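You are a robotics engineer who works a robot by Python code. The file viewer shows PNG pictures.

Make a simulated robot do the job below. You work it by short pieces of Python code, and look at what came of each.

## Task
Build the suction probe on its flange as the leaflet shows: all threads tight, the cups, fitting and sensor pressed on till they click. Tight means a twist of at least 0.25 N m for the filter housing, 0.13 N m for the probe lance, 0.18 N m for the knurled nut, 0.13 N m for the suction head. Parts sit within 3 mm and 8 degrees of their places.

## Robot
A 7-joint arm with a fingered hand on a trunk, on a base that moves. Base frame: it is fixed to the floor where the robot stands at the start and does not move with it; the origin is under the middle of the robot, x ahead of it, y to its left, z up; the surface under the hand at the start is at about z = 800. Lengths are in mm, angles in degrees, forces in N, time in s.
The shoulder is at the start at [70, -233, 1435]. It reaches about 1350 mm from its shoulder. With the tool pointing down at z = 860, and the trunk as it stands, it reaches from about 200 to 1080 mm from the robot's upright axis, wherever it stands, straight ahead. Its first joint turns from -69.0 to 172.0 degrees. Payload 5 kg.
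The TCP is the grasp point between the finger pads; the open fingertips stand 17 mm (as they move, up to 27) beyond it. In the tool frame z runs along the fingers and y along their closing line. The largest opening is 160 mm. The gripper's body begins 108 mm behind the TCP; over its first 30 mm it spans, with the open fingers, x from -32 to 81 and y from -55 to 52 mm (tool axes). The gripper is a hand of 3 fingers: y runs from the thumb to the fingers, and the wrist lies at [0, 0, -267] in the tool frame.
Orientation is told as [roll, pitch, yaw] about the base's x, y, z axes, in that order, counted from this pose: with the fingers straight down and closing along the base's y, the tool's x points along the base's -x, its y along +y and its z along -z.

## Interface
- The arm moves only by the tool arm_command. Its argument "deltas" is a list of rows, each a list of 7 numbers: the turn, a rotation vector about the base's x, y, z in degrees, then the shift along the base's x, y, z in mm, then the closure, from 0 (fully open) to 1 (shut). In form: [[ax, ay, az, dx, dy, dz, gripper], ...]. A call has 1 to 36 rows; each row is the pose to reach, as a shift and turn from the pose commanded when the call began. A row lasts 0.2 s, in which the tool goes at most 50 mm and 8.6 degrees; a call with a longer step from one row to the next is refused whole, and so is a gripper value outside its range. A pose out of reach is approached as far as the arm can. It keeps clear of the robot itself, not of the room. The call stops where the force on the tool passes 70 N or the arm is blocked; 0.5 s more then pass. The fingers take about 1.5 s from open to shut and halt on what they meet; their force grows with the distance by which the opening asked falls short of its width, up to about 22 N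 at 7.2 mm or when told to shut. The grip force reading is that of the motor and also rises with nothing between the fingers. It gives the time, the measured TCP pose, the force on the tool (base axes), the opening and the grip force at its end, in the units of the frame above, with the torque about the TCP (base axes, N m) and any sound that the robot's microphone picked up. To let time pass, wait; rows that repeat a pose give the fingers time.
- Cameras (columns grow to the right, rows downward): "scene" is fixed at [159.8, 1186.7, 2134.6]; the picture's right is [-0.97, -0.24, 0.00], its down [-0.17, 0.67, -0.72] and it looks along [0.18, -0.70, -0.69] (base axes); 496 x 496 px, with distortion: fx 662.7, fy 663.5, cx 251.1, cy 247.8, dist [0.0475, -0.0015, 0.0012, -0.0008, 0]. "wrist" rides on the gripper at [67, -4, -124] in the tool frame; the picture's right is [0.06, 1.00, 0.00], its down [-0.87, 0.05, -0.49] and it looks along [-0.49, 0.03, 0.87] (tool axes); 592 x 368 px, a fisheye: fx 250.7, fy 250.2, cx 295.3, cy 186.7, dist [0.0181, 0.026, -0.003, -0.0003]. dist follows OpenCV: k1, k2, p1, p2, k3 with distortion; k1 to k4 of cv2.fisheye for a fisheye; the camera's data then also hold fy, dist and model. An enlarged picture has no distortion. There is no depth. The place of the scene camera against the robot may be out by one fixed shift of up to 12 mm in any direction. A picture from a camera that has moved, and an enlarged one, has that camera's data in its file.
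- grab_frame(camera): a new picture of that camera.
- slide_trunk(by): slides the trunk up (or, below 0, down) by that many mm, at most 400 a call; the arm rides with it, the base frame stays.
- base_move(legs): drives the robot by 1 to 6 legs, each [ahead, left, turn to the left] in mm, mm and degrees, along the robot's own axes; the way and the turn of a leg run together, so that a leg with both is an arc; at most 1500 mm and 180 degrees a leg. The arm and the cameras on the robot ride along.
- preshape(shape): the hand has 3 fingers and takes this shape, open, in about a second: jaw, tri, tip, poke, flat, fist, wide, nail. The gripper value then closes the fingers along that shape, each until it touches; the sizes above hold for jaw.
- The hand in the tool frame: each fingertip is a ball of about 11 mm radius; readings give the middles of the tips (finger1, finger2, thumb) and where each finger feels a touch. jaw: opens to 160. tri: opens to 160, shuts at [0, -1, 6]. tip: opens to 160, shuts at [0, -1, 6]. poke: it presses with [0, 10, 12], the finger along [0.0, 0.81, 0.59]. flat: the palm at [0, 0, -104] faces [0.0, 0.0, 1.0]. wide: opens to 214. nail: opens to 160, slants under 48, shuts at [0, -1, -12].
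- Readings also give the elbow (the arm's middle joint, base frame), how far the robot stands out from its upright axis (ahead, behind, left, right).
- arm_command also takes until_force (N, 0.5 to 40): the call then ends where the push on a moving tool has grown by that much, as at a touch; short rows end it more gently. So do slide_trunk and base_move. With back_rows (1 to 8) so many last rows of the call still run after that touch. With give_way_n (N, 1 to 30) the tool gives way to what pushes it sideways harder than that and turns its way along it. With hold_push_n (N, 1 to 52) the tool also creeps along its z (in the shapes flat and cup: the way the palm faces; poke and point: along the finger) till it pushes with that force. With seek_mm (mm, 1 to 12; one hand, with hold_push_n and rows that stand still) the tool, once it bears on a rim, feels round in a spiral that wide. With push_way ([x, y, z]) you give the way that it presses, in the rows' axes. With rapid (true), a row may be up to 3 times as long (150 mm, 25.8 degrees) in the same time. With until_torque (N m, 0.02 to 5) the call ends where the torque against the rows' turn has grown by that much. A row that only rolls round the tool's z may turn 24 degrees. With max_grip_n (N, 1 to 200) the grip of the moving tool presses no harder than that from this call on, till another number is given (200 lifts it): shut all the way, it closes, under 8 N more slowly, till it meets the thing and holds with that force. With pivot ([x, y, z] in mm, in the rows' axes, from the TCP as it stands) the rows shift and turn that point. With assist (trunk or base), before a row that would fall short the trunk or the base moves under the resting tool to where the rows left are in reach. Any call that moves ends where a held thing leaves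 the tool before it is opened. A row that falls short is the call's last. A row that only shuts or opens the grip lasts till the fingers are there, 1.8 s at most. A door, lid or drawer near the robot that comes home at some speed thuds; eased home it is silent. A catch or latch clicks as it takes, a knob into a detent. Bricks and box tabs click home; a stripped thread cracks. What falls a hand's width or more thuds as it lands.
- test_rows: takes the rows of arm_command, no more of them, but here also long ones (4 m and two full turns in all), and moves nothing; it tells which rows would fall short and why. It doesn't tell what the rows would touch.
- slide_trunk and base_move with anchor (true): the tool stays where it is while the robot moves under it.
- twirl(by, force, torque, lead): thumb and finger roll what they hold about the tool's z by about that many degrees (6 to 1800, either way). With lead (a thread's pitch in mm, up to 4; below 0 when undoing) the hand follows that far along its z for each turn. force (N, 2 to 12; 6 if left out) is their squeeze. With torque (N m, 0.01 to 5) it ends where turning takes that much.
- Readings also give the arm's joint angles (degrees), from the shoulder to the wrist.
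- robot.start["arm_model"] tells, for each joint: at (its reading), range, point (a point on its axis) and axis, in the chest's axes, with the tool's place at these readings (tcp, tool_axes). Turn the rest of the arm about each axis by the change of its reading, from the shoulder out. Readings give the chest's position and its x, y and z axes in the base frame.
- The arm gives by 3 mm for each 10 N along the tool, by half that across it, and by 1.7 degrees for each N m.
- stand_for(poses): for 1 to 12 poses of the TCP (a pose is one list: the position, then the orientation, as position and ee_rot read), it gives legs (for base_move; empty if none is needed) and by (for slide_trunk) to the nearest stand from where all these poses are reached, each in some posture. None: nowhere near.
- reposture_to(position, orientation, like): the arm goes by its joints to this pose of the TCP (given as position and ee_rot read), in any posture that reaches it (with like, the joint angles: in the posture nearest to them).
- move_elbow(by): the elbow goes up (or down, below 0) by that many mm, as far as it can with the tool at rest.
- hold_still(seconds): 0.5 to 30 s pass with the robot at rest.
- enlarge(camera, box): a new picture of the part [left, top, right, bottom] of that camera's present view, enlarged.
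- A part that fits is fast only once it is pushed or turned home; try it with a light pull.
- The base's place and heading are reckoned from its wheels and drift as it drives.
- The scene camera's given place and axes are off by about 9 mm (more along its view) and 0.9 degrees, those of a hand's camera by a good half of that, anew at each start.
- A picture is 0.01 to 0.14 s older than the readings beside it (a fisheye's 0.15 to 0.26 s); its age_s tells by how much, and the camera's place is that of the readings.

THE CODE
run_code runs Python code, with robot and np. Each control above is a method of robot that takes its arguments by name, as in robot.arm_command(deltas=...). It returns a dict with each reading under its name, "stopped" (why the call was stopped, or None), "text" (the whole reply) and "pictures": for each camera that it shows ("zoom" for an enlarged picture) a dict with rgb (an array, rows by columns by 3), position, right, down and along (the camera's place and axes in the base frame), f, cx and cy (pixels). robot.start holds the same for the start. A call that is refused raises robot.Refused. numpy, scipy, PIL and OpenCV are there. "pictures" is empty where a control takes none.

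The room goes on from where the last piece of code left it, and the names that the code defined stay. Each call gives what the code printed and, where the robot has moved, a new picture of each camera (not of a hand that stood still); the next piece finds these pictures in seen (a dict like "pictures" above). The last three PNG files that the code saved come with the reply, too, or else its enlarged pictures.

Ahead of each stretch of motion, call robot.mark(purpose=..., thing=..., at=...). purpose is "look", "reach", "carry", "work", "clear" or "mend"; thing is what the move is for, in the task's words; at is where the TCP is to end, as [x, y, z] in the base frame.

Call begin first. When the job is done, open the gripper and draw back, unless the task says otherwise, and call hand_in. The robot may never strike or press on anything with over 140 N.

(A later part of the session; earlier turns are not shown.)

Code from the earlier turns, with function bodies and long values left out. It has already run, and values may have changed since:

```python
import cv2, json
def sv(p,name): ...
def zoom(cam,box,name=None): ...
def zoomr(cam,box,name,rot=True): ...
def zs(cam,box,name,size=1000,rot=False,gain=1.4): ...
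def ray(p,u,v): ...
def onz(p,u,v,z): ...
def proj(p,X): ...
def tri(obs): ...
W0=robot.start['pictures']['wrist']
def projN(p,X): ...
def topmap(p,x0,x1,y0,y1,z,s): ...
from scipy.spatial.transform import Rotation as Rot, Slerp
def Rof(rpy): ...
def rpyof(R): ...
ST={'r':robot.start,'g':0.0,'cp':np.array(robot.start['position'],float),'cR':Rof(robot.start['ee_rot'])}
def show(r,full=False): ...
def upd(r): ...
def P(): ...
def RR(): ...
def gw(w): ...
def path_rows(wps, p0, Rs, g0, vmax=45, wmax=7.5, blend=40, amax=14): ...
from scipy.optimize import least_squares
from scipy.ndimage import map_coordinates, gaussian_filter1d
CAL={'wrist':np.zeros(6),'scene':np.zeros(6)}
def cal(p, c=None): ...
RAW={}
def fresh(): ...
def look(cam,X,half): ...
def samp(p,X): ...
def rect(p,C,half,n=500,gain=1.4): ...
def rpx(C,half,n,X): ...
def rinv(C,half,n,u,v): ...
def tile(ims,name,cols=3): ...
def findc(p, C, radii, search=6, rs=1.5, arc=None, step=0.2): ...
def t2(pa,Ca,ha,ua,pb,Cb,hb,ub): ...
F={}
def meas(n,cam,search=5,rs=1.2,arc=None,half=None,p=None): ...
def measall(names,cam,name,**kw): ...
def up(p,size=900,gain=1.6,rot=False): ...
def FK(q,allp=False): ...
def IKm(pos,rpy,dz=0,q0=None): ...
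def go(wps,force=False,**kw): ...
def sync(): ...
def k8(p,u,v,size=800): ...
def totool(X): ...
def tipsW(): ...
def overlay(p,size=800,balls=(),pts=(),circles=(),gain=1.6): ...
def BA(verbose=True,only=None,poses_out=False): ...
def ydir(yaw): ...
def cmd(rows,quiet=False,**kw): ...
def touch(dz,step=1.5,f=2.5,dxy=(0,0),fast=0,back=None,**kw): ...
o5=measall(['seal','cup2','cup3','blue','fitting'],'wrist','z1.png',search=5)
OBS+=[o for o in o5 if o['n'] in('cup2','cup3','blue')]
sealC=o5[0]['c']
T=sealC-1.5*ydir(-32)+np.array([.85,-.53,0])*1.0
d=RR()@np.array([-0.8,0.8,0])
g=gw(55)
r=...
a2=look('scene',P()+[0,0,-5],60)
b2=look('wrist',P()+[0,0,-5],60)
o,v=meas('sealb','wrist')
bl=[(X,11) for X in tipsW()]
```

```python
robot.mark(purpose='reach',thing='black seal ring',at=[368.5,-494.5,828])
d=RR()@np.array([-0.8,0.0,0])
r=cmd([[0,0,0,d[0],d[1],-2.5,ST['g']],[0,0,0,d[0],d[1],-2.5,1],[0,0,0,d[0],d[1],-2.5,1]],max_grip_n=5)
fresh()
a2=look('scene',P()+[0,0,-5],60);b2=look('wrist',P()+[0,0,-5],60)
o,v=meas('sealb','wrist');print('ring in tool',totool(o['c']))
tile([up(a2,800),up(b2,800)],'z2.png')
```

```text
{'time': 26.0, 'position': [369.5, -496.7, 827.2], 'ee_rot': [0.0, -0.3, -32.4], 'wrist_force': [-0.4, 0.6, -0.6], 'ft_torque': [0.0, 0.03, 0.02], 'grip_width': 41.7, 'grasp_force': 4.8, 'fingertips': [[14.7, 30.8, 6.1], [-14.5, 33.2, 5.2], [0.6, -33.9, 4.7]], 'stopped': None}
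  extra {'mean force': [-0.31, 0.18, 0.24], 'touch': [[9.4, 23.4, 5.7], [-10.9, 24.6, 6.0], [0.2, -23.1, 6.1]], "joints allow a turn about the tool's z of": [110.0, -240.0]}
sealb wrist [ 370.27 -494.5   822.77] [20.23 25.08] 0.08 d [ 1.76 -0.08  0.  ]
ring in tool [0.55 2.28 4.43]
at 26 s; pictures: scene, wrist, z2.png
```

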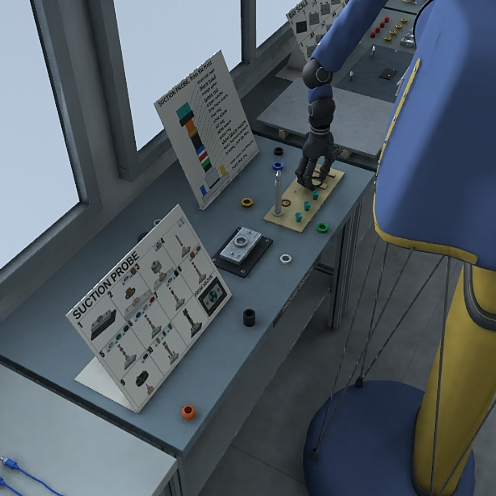

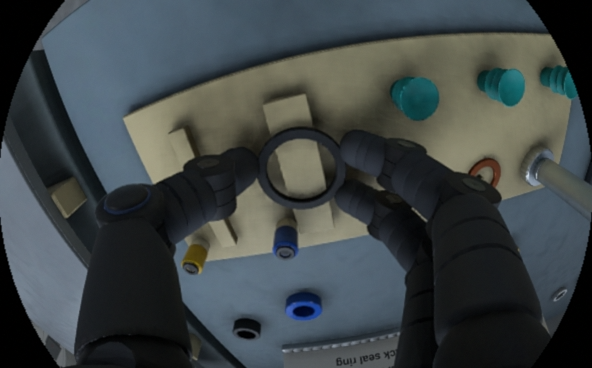

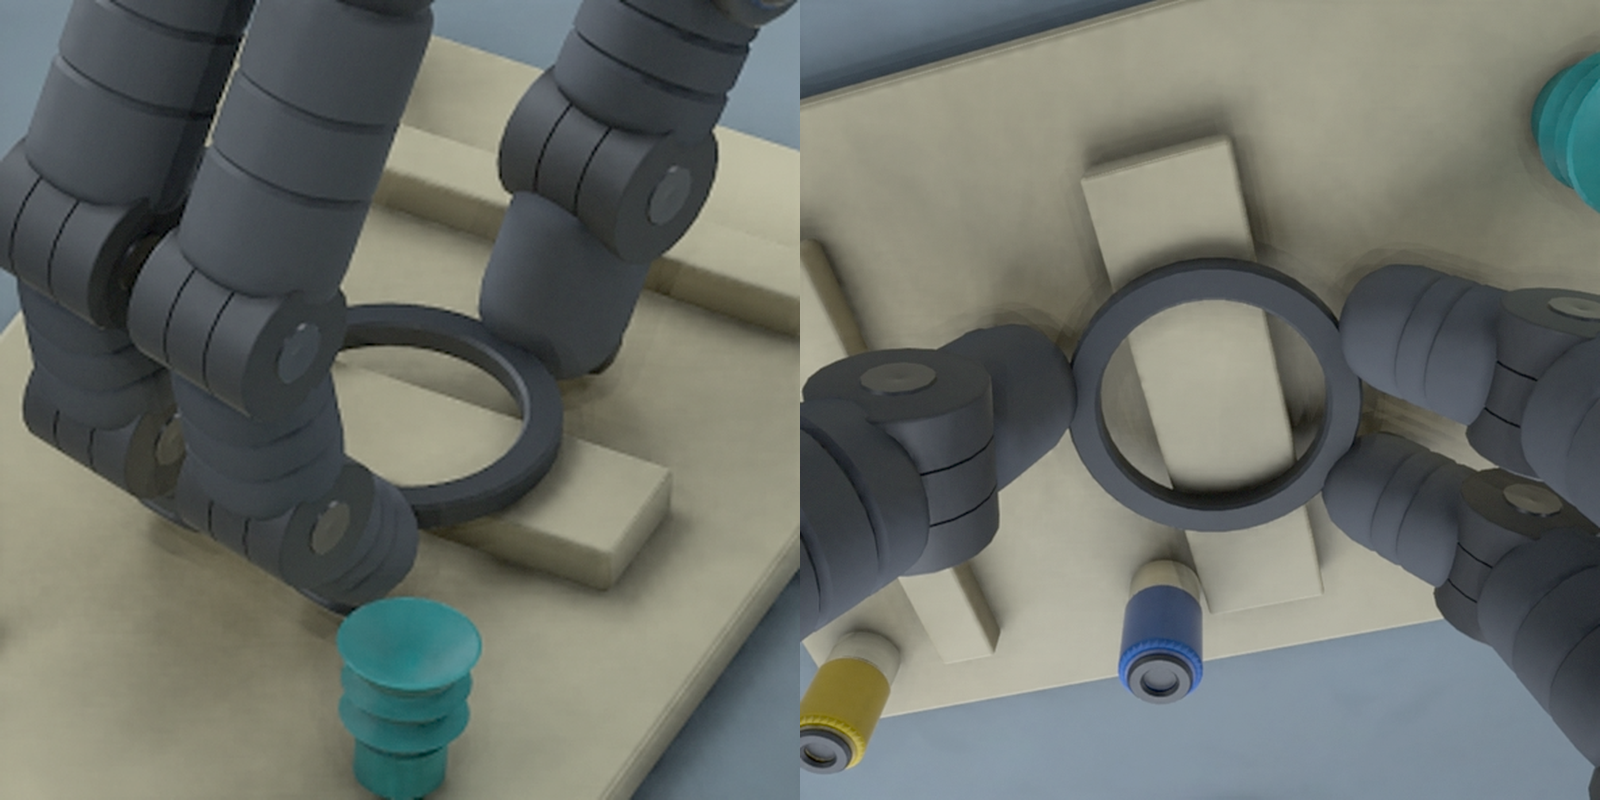

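```python
B=F['boss']['C'].copy();T=B-2*ydir(-65)
robot.mark(purpose='carry',thing='black seal ring',at=[T[0],T[1],860])
sync()
wp=[([368,-494,885],None,None),([345,-330,905],[0,0,-35],None),([430,-185,910],[0,0,-55],None),([T[0],T[1],905],[0,0,-65],None),([T[0],T[1],876],[0,0,-65],None)]
r=go(wp,hold=1,vmax=42,blend=60);print(r['joint angles'])
fresh()
a2=look('scene',P()+[0,0,-15],60);b2=look('wrist',P()+[0,0,-15],60)
tile([up(a2,800),up(b2,800)],'z2.png')
```

```text
{'time': 29.6, 'position': [521.3, -143.7, 876.2], 'ee_rot': [0.0, 0.1, -64.9], 'wrist_force': [-0.8, -0.8, -0.6], 'ft_torque': [0.0, 0.0, 0.03], 'grip_width': 41.7, 'grasp_force': 5.0, 'fingertips': [[14.7, 30.8, 6.1], [-15.1, 31.8, 5.5], [0.6, -33.9, 4.7]], 'stopped': None}
  extra {'touch': [[10.3, 22.4, 6.1], [-10.2, 25.3, 6.1], [0.6, -22.5, 6.2]], "joints allow a turn about the tool's z of": [30.0, -320.0]}
  err [-0.15  0.41  0.2 ]
[75.0, 36.2, -112.9, 118.5, -67.0, -25.6, 144.6]
at 30 s; pictures: scene, wrist, z2.png
```

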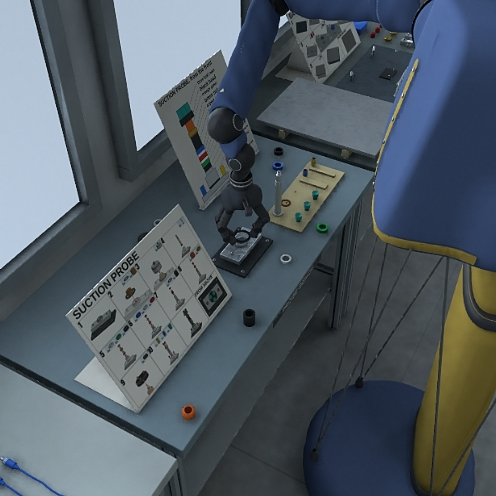

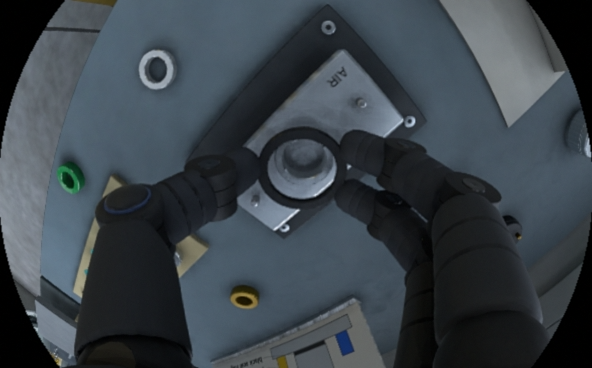

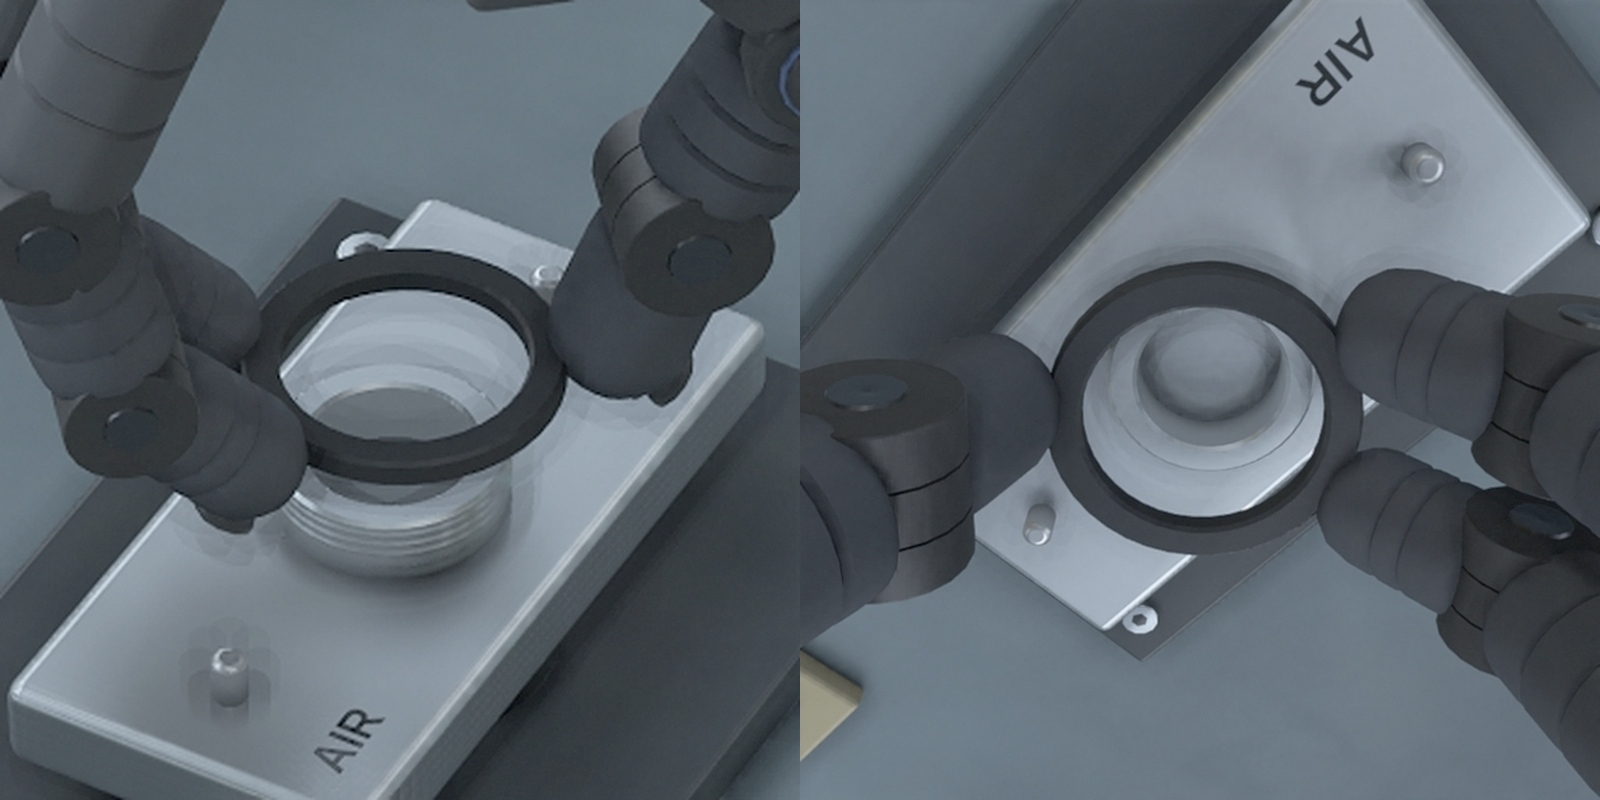

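```python
LOC={'d':np.zeros(6)}
def cal(p,c=None):
    if c is None:
        c=CAL[p['cam']]+(p.get('raw',p).get('loc',np.zeros(6)) if p['cam']=='wrist' else 0)
    o=p.get('raw',p)
    M=np.array([o['right'],o['down'],o['along']],float).T
    U,_,Vt=np.linalg.svd(M);M=U@Vt
    M2=M@Rot.from_rotvec(c[3:],degrees=True).as_matrix()
    q=dict(o);q['raw']=o;q['position']=np.array(o['position'])+M@c[:3];q['right'],q['down'],q['along']=M2.T
    return q
def fresh():
    LOC['d']=np.zeros(6)
    for c in('wrist','scene'):
        p=robot.grab_frame(camera=c)['pictures'][c];p['cam']=c;RAW[c]=p
def look(cam,X,half):
    p=cal(RAW[cam]);X=np.array(X,float)
    u=proj(p,X);d=np.linalg.norm(X-p['position'])
    h=max(half/d*p['f'],8)
    H,Wd=p['rgb'].shape[:2]
    box=[int(max(0,u[0]-h)),int(max(0,u[1]-h)),int(min(Wd,u[0]+h+1)),int(min(H,u[1]+h+1))]
    z=zoom(cam,box);z['cam']=cam;z['tcp']=P();z['tR']=RR();z['loc']=LOC['d'].copy()
    return cal(z)
def localize(names,img='z1.png',add=False,search=4):
    LOC['d']=np.zeros(6);os_=[];vs=[]
    import io,contextlib
    for n in names:
        try:
            with contextlib.redirect_stdout(io.StringIO()): o,v=meas(n,'wrist',search=search)
            if o['e']<0.16 and abs(o['r'][-1]/F[n]['r'][-1]-1)<.06: os_.append(o);vs.append(v)
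        except Exception as ex: pass
    def f(d):
        res=[d/np.array([1.5,1.5,1.5,.12,.12,.12])]
        for o in os_:
            p=cal(o['p'],CAL['wrist']+d);X=F[o['n']]['C'];oo,dd=ray(p,*o['uv'])
            res.append((oo+dd*(X[2]-oo[2])/dd[2]-X)[:2]/(.2 if o['n'][0]=='s' and len(o['n'])==2 or o['n'][:3] in('cup','pin') else .4))
        return np.concatenate(res)
    s=least_squares(f,np.zeros(6),loss='cauchy',f_scale=1.5);LOC['d']=s.x
    q=RAW['wrist'];M=np.array([q['right'],q['down'],q['along']]).T
    p0=cal(q,CAL['wrist']);p1=cal(q,CAL['wrist']+s.x)
    M0=np.array([p0['right'],p0['down'],p0['along']]).T;M1=np.array([p1['right'],p1['down'],p1['along']]).T
    LOC['tcp']=p1['position']+M1@M0.T@(P()-p0['position']);LOC['R']=M1@M0.T@RR()
    print('loc',s.x,'true tcp',LOC['tcp'],'-read',LOC['tcp']-P(),{o['n']:tuple(np.round(s.fun[6+2*i:8+2*i],1).tolist()) for i,o in enumerate(os_)})
    if img and vs: tile(vs,img,4)
    if add: OBS.extend(os_)
    return os_
def fitshape(pics,C,edges,par,prior,tilt=False,iters=(2.5,1.5,.8,.6),cprior=(5,5,5),mask=None,axis=(0,0)):
    # edges: (radius fn, height fn, side[, half arc]) side: far / near / all / line (height fn gives (z0,z1))
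    names=list(par);x=np.r_[C,axis,[par[k] for k in names]].astype(float);x0=x.copy()
    sig=np.r_[cprior,[3,3] if tilt else [1e-3,1e-3],[prior[k] for k in names]]
    def pts(x,p):
        d=dict(zip(names,x[5:]));Rm=Rot.from_rotvec([x[3],x[4],0],degrees=True).as_matrix()
        v=Rm.T@(p['position']-x[:3]);a0=np.arctan2(v[1],v[0]);out=[];tg=[]
        for e in edges:
            if len(e)>4 and e[4]!=p['cam']: continue
            r=e[0](d);z=e[1](d);ha=e[3] if len(e)>3 and e[3] else 80
            if e[2]=='line':
                zz=np.linspace(z[0],z[1],25);da=np.arccos(np.clip(r/np.hypot(v[0],v[1]),-1,1))
                for sg in(1,-1):
                    a=a0+sg*da;out.append(np.stack([0*zz+r*np.cos(a),0*zz+r*np.sin(a),zz],-1));tg.append(np.tile([0,0,1.],(25,1)))
                continue
            a=a0+np.radians({'near':np.arange(-ha,ha+1,4.),'far':180+np.arange(-ha,ha+1,4.),'all':np.arange(0,360,4.)}[e[2]])
            out.append(np.stack([r*np.cos(a),r*np.sin(a),0*a+z],-1));tg.append(np.stack([-np.sin(a),np.cos(a),0*a],-1))
        return np.concatenate(out)@Rm.T+x[:3],np.concatenate(tg)@Rm.T
    ims=[]
    for p in pics:
        sc=p['f']/abs((x[:3]-p['position'])@p['along'])
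        ims.append((cv2.GaussianBlur((255*(np.asarray(p['rgb'])/255.)**(1/1.8)).astype(np.float32),(0,0),max(.8,.15*sc)),sc))
    for w in iters:
        T=[]
        for p,(im,sc) in zip(pics,ims):
            X,tg=pts(x,p);uv=projN(p,X);t=projN(p,X+tg*.05)-uv;t/=np.linalg.norm(t,axis=1)[:,None];nn=np.stack([-t[:,1],t[:,0]],-1)
            s=np.arange(-w*sc-.5,w*sc+.51,.25);Q=uv[:,None]+nn[:,None]*s[None,:,None]
            I=np.stack([map_coordinates(im[...,k],[Q[...,1],Q[...,0]],order=1,mode='nearest') for k in range(3)],-1)
            G=np.linalg.norm(np.gradient(I,axis=1),axis=-1);G2=G*np.exp(-.35*(s/(w*sc))**2);k=G2.argmax(1);g=G[np.arange(len(k)),k]
            ok=(k>1)&(k<len(s)-2)&(g>.25)&(uv.min(1)>2)&(uv.max(1)<im.shape[0]-3)
            if mask is not None: ok&=mask(p,X)
            T.append((Q[np.arange(len(k)),k],nn,ok*np.sqrt(np.minimum(g/2.,1)),sc))
        def f(x):
            return np.concatenate([(((projN(p,pts(x,p)[0])-q)*nn).sum(1)*wt/sc)/.15 for p,(q,nn,wt,sc) in zip(pics,T)])
        def ff(x):
            r=f(x);return np.r_[np.sign(r)*np.sqrt(np.log1p(r*r))*.5,(x-x0)/sig]
        so=least_squares(ff,x,x_scale=np.minimum(sig,1));x=so.x
    vs=[]
    for p,(q,nn,wt,sc) in zip(pics,T):
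        im=np.ascontiguousarray(up(p,800));k=800/p['rgb'].shape[0]
        for u in projN(p,pts(x,p)[0]): cv2.circle(im,tuple(int(round(a)) for a in (u+.5)*k-.5),1,(255,0,255),-1)
        vs.append(im)
    d={k:round(float(v),2) for k,v in zip(names,x[5:])}
    rr=np.abs(f(x))*.15;rr=rr[rr>0]
    print('fit C',x[:3],'tilt',x[3:5],d,'med',round(float(np.median(rr)),2),'n',len(rr))
    return x[:3],x[3:5],d,vs
RING=[(lambda d:d['Ro'],lambda d:d['h']/2,'far'),(lambda d:d['Ro'],lambda d:-d['h']/2,'near'),(lambda d:d['Ri'],lambda d:d['h']/2,'near',70),(lambda d:d['Ri'],lambda d:-d['h']/2,'far',70)]
os_=localize(['s1','s2','s4','white1','nut','green'],add=True)
C=LOC['tcp']+LOC['R']@[0.3,2,6.2]
a2=look('scene',C+[0,0,-10],45);b2=look('wrist',C,38)
Cr,tl,d,vs=fitshape([a2,b2],C,RING,dict(Ro=25.4,Ri=19.7,h=4.),dict(Ro=.5,Ri=.5,h=1),tilt=True)
tile(vs,'z2.png');print('offset to boss',F['boss']['C']-Cr,'in tool',LOC['R'].T@(Cr-LOC['tcp']))
```

```text
loc [-0.6   2.84  1.39  0.1  -0.09 -0.  ] true tcp [ 522.   -146.68  876.27] -read [ 0.7  -2.98  0.07] {'s1': (0.1, 0.0), 's2': (-0.1, -0.0), 's4': (-0.3, 0.3), 'white1': (-0.1, 0.0), 'nut': (0.4, -1.1), 'green': (0.4, 0.2)}
fit C [ 521.38 -143.93  868.75] tilt [0.77 0.33] {'Ro': 25.4, 'Ri': 19.69, 'h': 3.75} med 0.1 n 295
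offset to boss [  1.89   0.67 -17.17] in tool [2.73 0.61 7.53]
at 30 s; pictures: z1.png, z2.png
```

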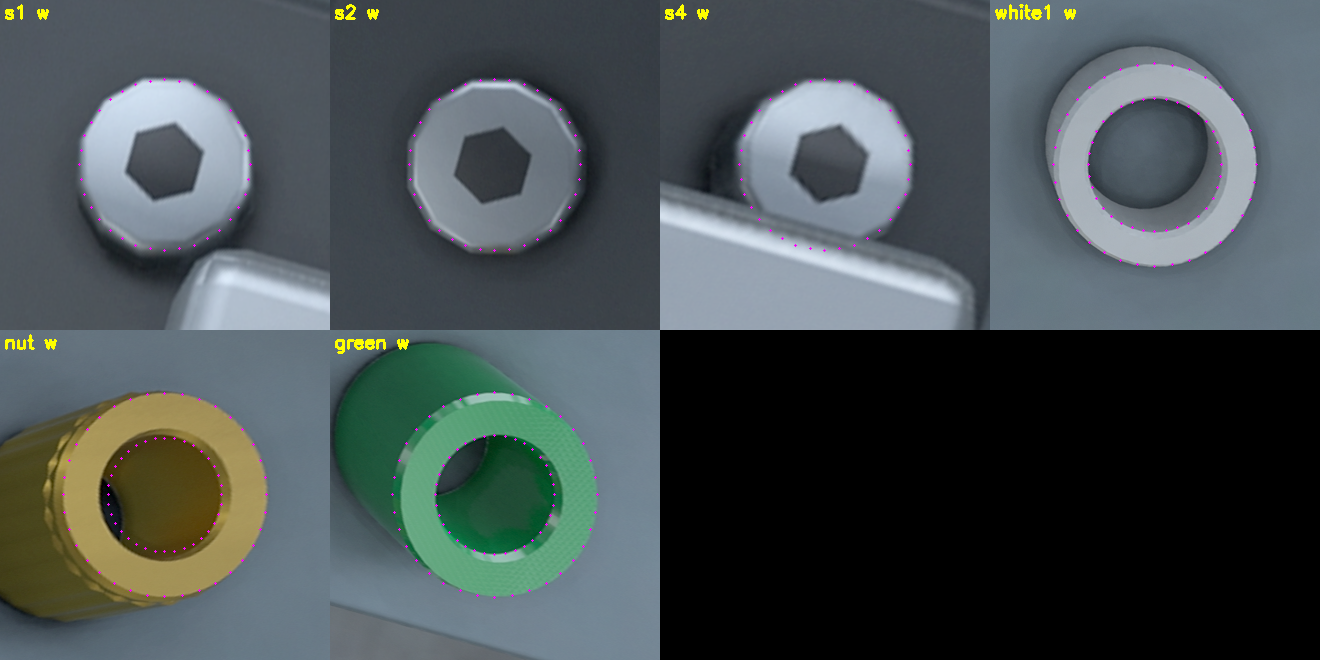

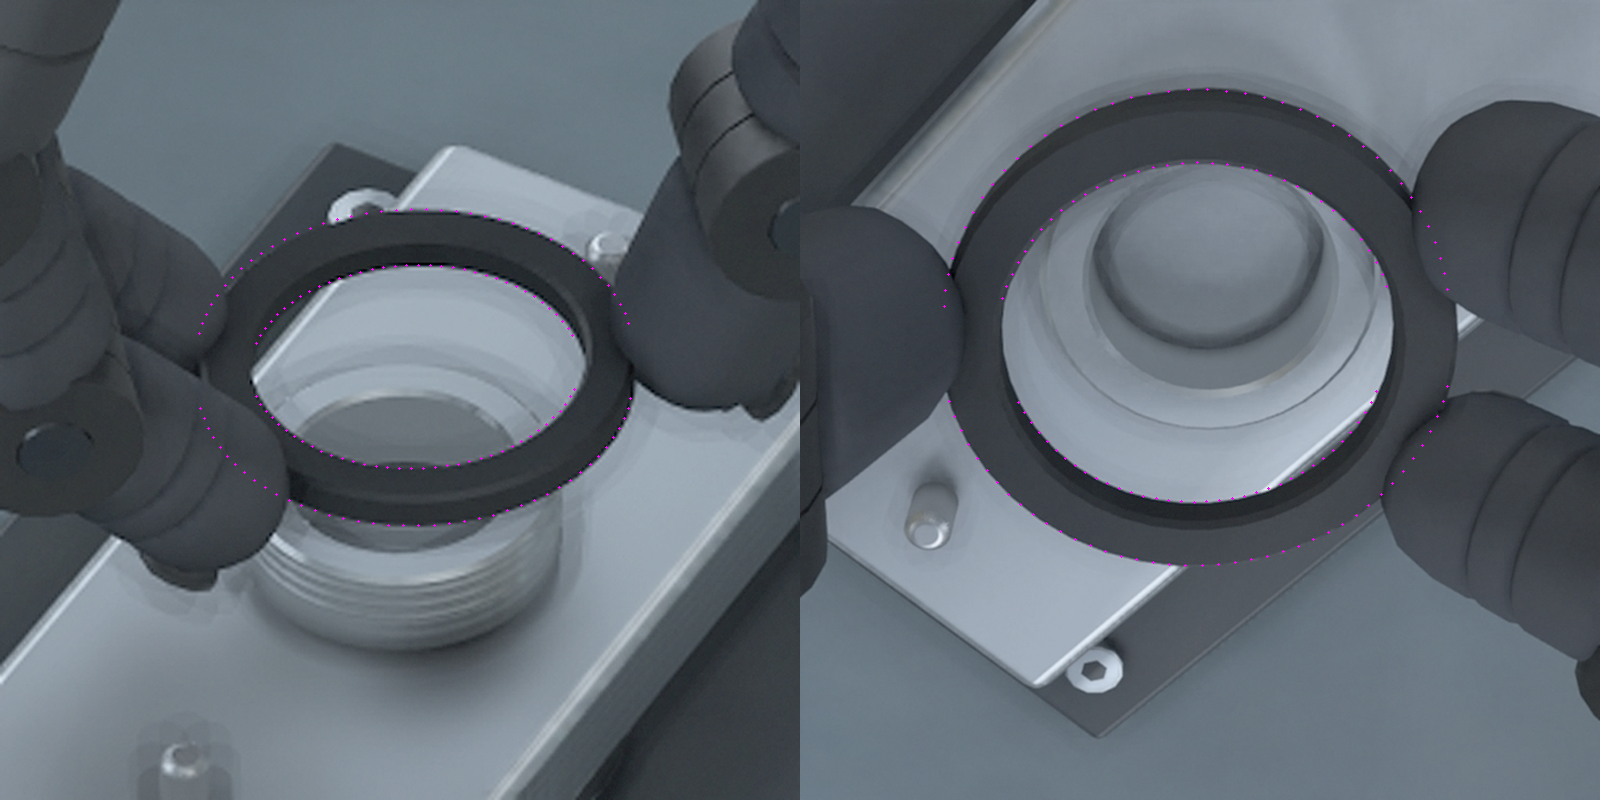

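```python
g1=robot.grab_frame(camera='wrist');print(g1['text']);print(P(),ST['r']['ee_rot'])
pp=g1['pictures']['wrist'];print(pp['position'],RAW['wrist']['position'],b2['raw']['position'],seen['wrist']['position'],ST['r']['pictures']['wrist']['position'] if ST['r']['pictures'] else None)
print(RR().T@(pp['position']-P()))
print(Rof(robot.start['ee_rot']).T@(W0['position']-np.array(robot.start['position'])))
```

```text
taken
[ 521.3 -143.7  876.2] [0.0, 0.1, -64.9]
[ 488.8  -84.1 1000.9] [ 488.8  -84.1 1000.9] [ 488.8  -84.1 1000.9] [ 488.8  -84.1 1000.9] None
[  67.98   -4.15 -124.58]
[  66.22   -4.   -124.38]
at 30 s; pictures: none, as the robot has not moved
```

```python
seenk=set()
for p in [o['p'] for o in OBS if o['p']['cam']=='wrist']+[b2['raw']]:
    k=tuple(p['position'])
    if k in seenk: continue
    seenk.add(k)
    M=np.array([p['right'],p['down'],p['along']]).T
    print(p['tcp'],p['tR'].T@(p['position']-p['tcp']),Rot.from_matrix(p['tR'].T@M).as_rotvec(degrees=True),p['age_s'])
print(g1.keys())
```

```text
[ 587.5 -129.3 1132. ] [  65.93   -3.65 -124.8 ] [-23.5  -22.22  84.46] 0.256
[ 633.3  283.4 1142.1] [  66.22   -4.   -124.38] [-23.64 -22.09  84.36] 0.249
[ 463.5 -324.9 1099.6] [  66.25   -2.88 -124.82] [-23.6  -22.18  84.54] 0.235
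[ 371.3 -490.2  877. ] [  67.13   -4.59 -124.98] [-23.59 -22.27  84.36] 0.226
[ 369.5 -495.1  876.5] [  66.58   -3.2  -123.11] [-23.6  -22.21  84.46] 0.239
[ 521.3 -143.7  876.2] [  67.98   -4.15 -124.58] [-23.47 -22.3   84.38] 0.247
dict_keys(['stopped', 'text', 'taken', 'pictures'])
at 30 s; pictures: none, as the robot has not moved
```

```python
MP=np.array([66.8,-3.9,-124.3]);MR=Rot.from_rotvec([-23.57,-22.21,84.43],degrees=True).as_matrix()
def hand():
    # TCP and tool axes as the wrist picture gives them (with the present fix)
    q=RAW['wrist'];p0=cal(q,np.zeros(6));M0=np.array([p0['right'],p0['down'],p0['along']]).T
    R=M0@MR.T;t=p0['position']-R@MP
    pa=cal(q,CAL['wrist']);pb=cal(q,CAL['wrist']+LOC['d'])
    Ma=np.array([pa['right'],pa['down'],pa['along']]).T;Mb=np.array([pb['right'],pb['down'],pb['along']]).T
    return pb['position']+Mb@Ma.T@(t-pa['position']),Mb@Ma.T@R
def totool(X):
    t,R=hand();return R.T@(np.array(X)-t)
def step(d,n=3,rot=(0,0,0),g=None,hold=0,**kw):
    g=ST['g'] if g is None else g;d=np.array(d,float);rot=np.array(rot,float)
    rows=[]
    for i in range(1,n+1):
        s=i/n;s2=1-(1-s)**1.6;sl=min(1,s*1.5) if n>2 else s
        rows.append([*(rot*sl),d[0]*sl,d[1]*sl,d[2]*s2,g])
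    return cmd(rows+[rows[-1]]*hold,**kw)
ringT=totool(Cr);print(ringT);h0=hand()[0]
d=F['boss']['C']-Cr;d[2]+=1.9+2
r=step(d,4)
fresh();os_=localize(['s1','s2','s4','white1','green'],img=None)
t,R=hand();print('moved',t-h0,'asked',d);C=t+R@ringT
a2=look('scene',C+[0,0,-10],45);b2=look('wrist',C,38)
Cr,tl,d,vs=fitshape([a2,b2],C,RING,dict(Ro=25.4,Ri=19.7,h=3.75),dict(Ro=.1,Ri=.1,h=.1),tilt=True,iters=(1.2,.8,.6))
tile(vs,'z2.png');print('offset to boss',F['boss']['C']-Cr,'in tool',totool(Cr))
```

```text
[1.55 1.14 7.8 ]
{'time': 30.8, 'position': [522.8, -143.4, 863.1], 'ee_rot': [0.0, 0.1, -64.9], 'wrist_force': [-0.4, -0.1, 0.4], 'ft_torque': [0.02, -0.03, 0.0], 'grip_width': 41.7, 'grasp_force': 5.2, 'fingertips': [[14.7, 30.8, 6.1], [-15.1, 31.8, 5.5], [0.6, -33.9, 4.7]], 'stopped': None}
  extra {'touch': [[9.7, 23.6, 6.3], [-11.0, 25.2, 6.0], [-0.4, -22.2, 6.0]], "joints allow a turn about the tool's z of": [30.0, -320.0]}
loc [-2.53  1.61  0.44 -0.01  0.05  0.01] true tcp [ 521.47 -146.    863.52] -read [-1.33 -2.6   0.42] {'s1': (0.1, 0.2), 's2': (0.0, -0.2), 's4': (-0.3, 0.1), 'white1': (0.6, 0.4), 'green': (-0.2, -0.4)}
moved [  1.13   0.1  -12.15] asked [  1.89   0.67 -13.27]
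fit C [ 522.77 -143.99  856.22] tilt [1.01 0.2 ] {'Ro': 25.5, 'Ri': 19.77, 'h': 3.71} med 0.08 n 295
offset to boss [ 0.49  0.73 -4.64] in tool [1.3  1.29 8.19]
at 31 s; pictures: scene, wrist, z2.png
```

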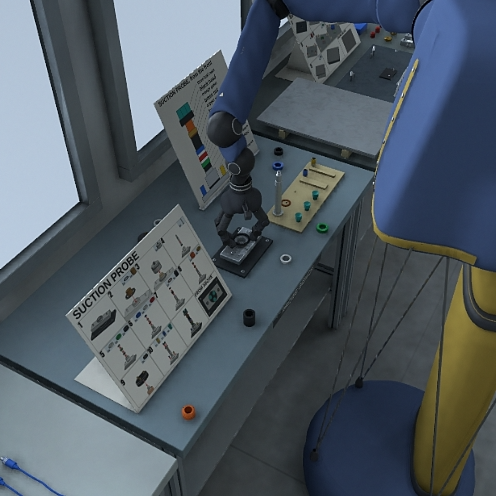

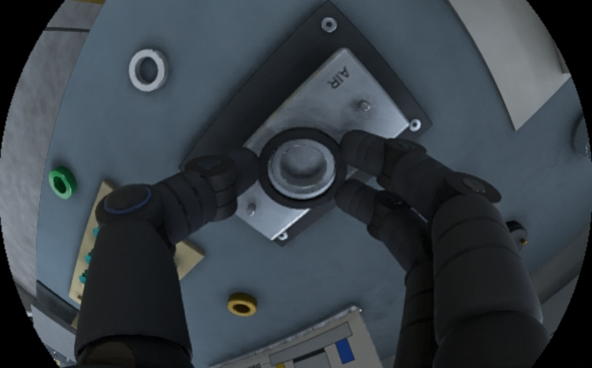

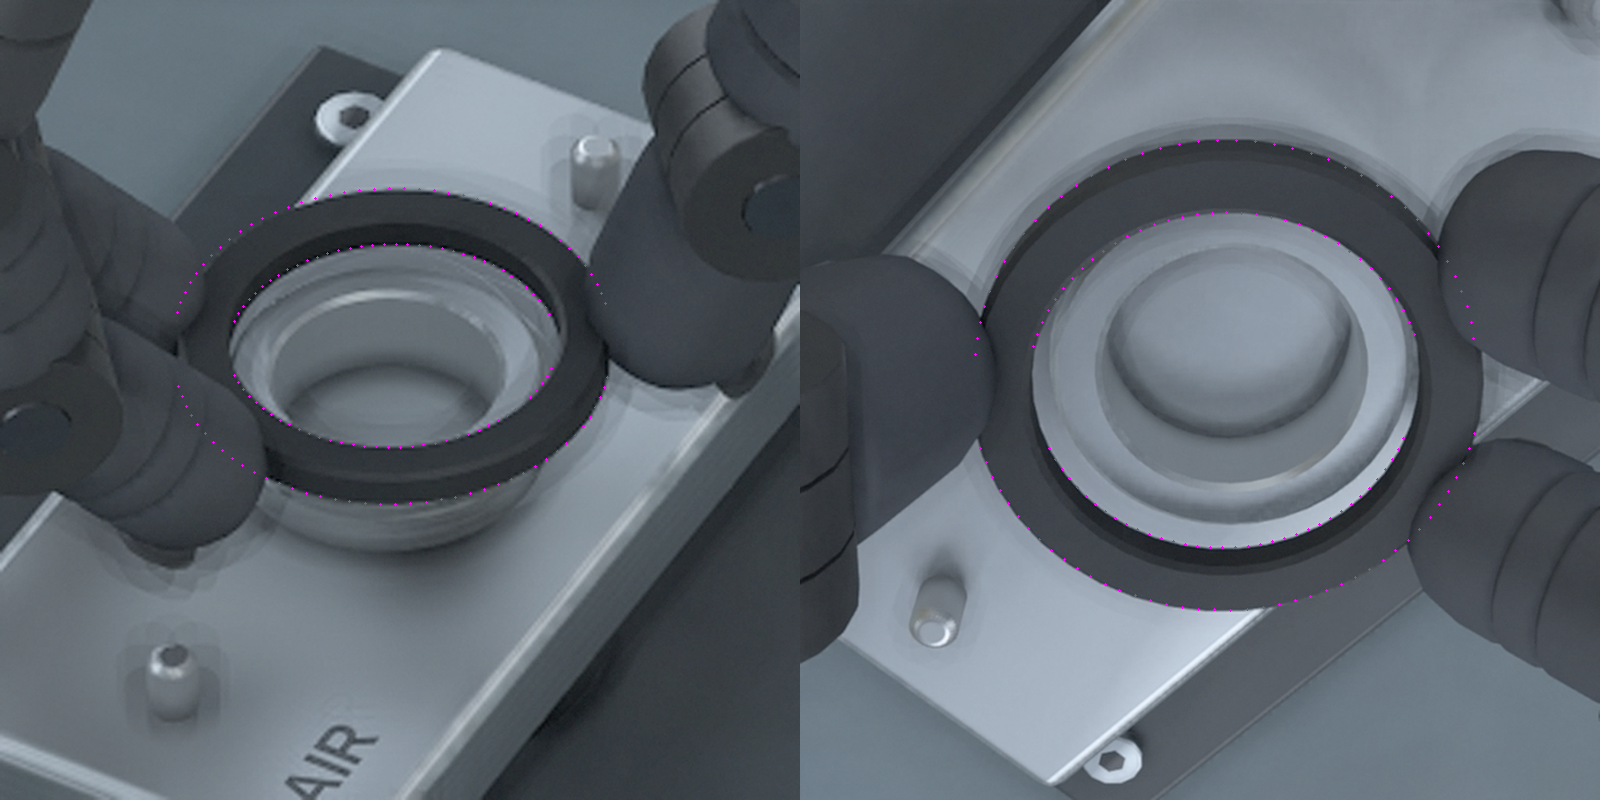

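```python
h0=hand()[0]
rows=[[0,0,0,.6,.8,-z,1] for z in(1,2,3,4,5,6,7,8,9,10)]
r=cmd(rows,until_force=2.5)
fresh();os_=localize(['s1','s2','s4','white1','green'],img=None)
t,R=hand();print('moved',t-h0);C=t+R@ringT
a2=look('scene',C+[0,0,-5],45);b2=look('wrist',C,38)
Cr,tl,d,vs=fitshape([a2,b2],C,RING,dict(Ro=25.4,Ri=19.7,h=3.75),dict(Ro=.1,Ri=.1,h=.1),tilt=True,iters=(1.2,.8,.6))
tile(vs,'z2.png');print('offset to boss',F['boss']['C']-Cr,'in tool',totool(Cr))
```

```text
{'time': 33.0, 'position': [523.5, -143.4, 856.5], 'ee_rot': [0.1, 0.1, -64.9], 'wrist_force': [-0.1, 0.2, 0.3], 'ft_torque': [0.0, -0.04, 0.02], 'grip_width': 41.7, 'grasp_force': 5.5, 'fingertips': [[14.7, 30.8, 6.1], [-15.1, 31.8, 5.5], [0.6, -33.9, 4.7]], 'stopped': "stopped in row 9: the force on the tool changed by as much as was asked; the commanded pose now lies on the row's line, as far along as the tool got"}
  extra {'touch': [[10.1, 23.5, 5.9], [-13.7, 26.9, 10.2], [0.1, -23.0, 5.9]], "joints allow a turn about the tool's z of": [30.0, -320.0], 'stopped in row 9': "the force on the tool changed by as much as was asked; the commanded pose now lies on the row's line, as far along as the tool got"}
loc [-2.45  1.27  0.31 -0.02 -0.03 -0.05] true tcp [ 521.91 -145.74  856.87] -read [-1.59 -2.34  0.37] {'s1': (0.1, 0.0), 's2': (-0.1, -0.1), 'white1': (0.1, 0.3), 'green': (-0.1, 0.1)}
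moved [ 0.3   1.08 -6.9 ]
fit C [ 522.91 -142.51  850.41] tilt [1.45 0.79] {'Ro': 25.44, 'Ri': 19.58, 'h': 3.82} med 0.08 n 266
offset to boss [ 0.36 -0.75  1.17] in tool [1.74 1.31 7.09]
at 33 s; pictures: scene, wrist, z2.png
```

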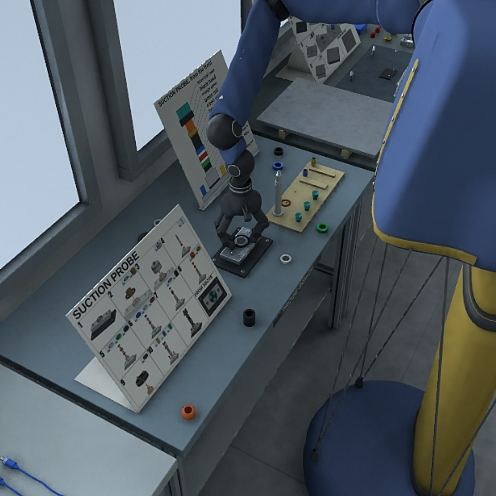

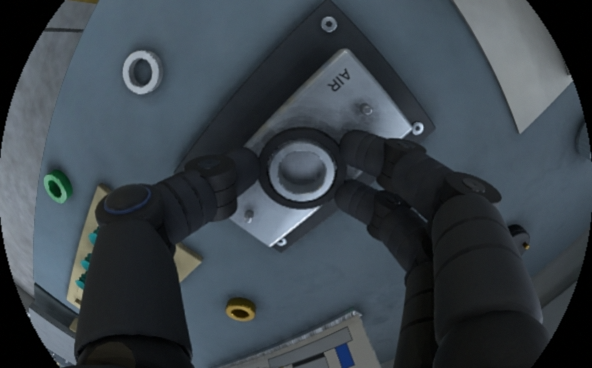

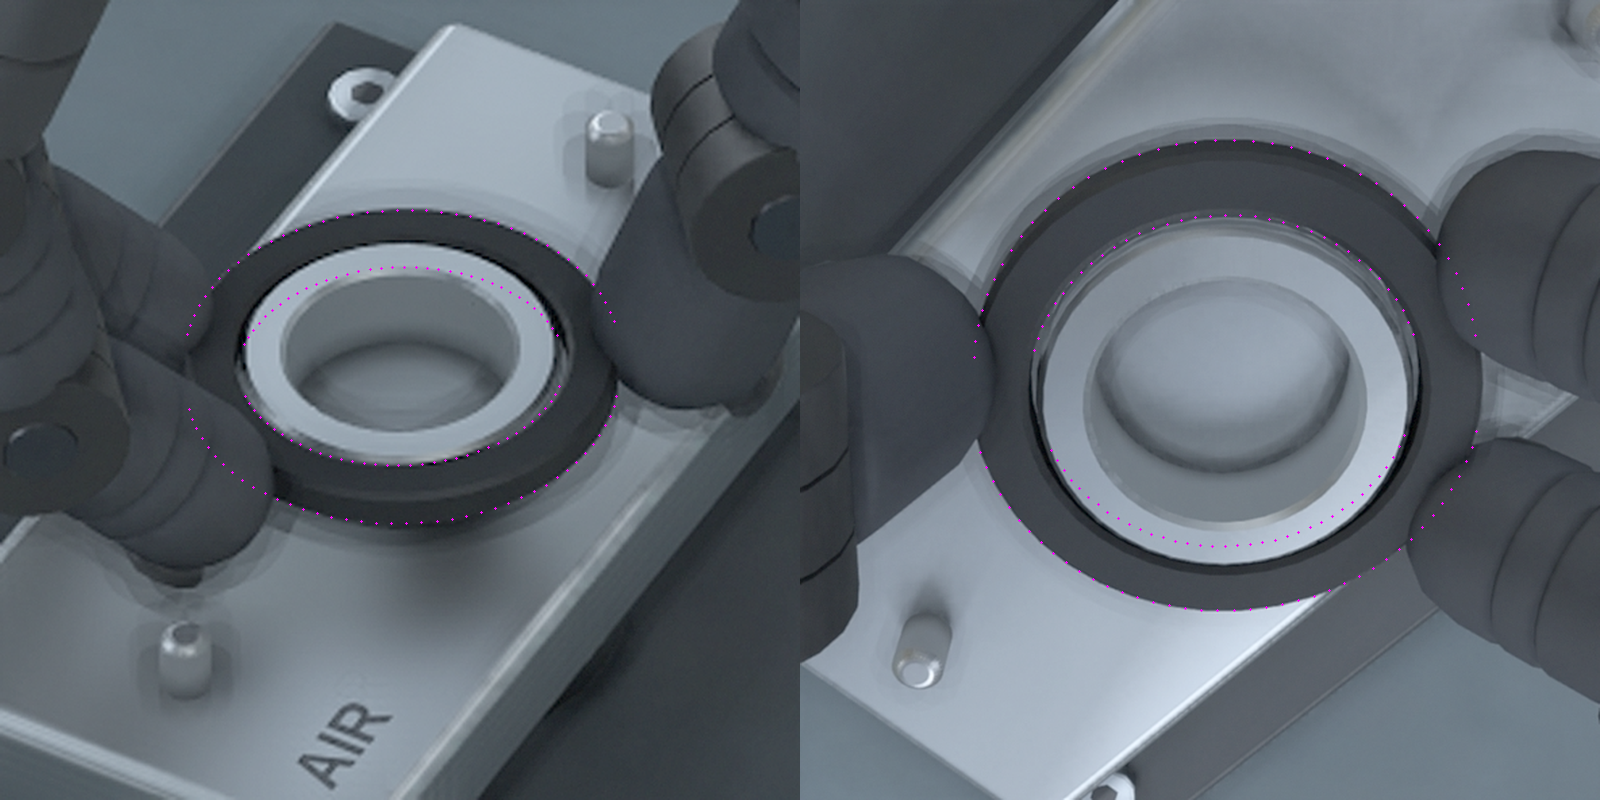

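```python
robot.mark(purpose='clear',thing='black seal ring',at=list(P()+[0,0,30]))
r=cmd([[0,0,0,0,0,0,gw(54)]])
o=[o for o in OBS if o['n']=='filter'][0];F['filter']['C']=onz(cal(o['p']),*o['uv'],821);C=F['filter']['C'];print(C)
robot.mark(purpose='reach',thing='filter',at=[C[0],C[1],826])
p=P()
r=go([(p+[0,0,40],None,None),([C[0]-10,C[1],895],[0,0,-25],gw(44)),([C[0],C[1]-2,853],[0,0,-20],gw(40))],hold=1,blend=35)
fresh();os_=localize(['s1','s2','s3','s4','boss','white2','nut'],add=True)
a2=look('scene',F['boss']['C'],45);b2=look('wrist',C,60)
tile([up(a2,800),up(b2,800)],'z2.png')
```

```text
{'time': 34.3, 'position': [523.7, -142.5, 855.3], 'ee_rot': [0.0, 0.1, -64.9], 'wrist_force': [-0.8, -1.0, 0.5], 'ft_torque': [0.01, -0.04, 0.01], 'grip_width': 54.7, 'grasp_force': 0.1, 'fingertips': [[14.9, 36.8, 6.4], [-15.0, 38.7, 6.1], [-0.6, -38.9, 5.1]], 'stopped': None}
  extra {'mean force': [-0.21, 0.02, 0.73], 'touch': [[11.0, 37.1, 18.8], None, None], "joints allow a turn about the tool's z of": [30.0, -320.0]}
[ 673.75 -109.38  821.  ]
{'time': 37.0, 'position': [674.9, -111.1, 854.7], 'ee_rot': [-0.3, 0.0, -19.9], 'wrist_force': [-0.1, -0.1, 0.7], 'ft_torque': [0.01, -0.01, 0.0], 'grip_width': 40.4, 'grasp_force': 0.0, 'fingertips': [[13.8, 30.1, 6.1], [-15.2, 30.3, 6.0], [0.3, -32.6, 3.6]], 'stopped': None}
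  extra {"joints allow a turn about the tool's z of": [90.0, -270.0]}
  err [1.15 0.28 1.7 ]
loc [-0.39  0.32 -0.15  0.03  0.07 -0.04] true tcp [ 674.97 -111.34  854.96] -read [ 0.07 -0.24  0.26] {'s1': (0.1, -0.2), 's4': (-0.1, 0.5), 'white2': (-0.0, -0.2), 'nut': (-0.0, -0.4)}
at 37 s; pictures: scene, wrist, z1.png, z2.png
```

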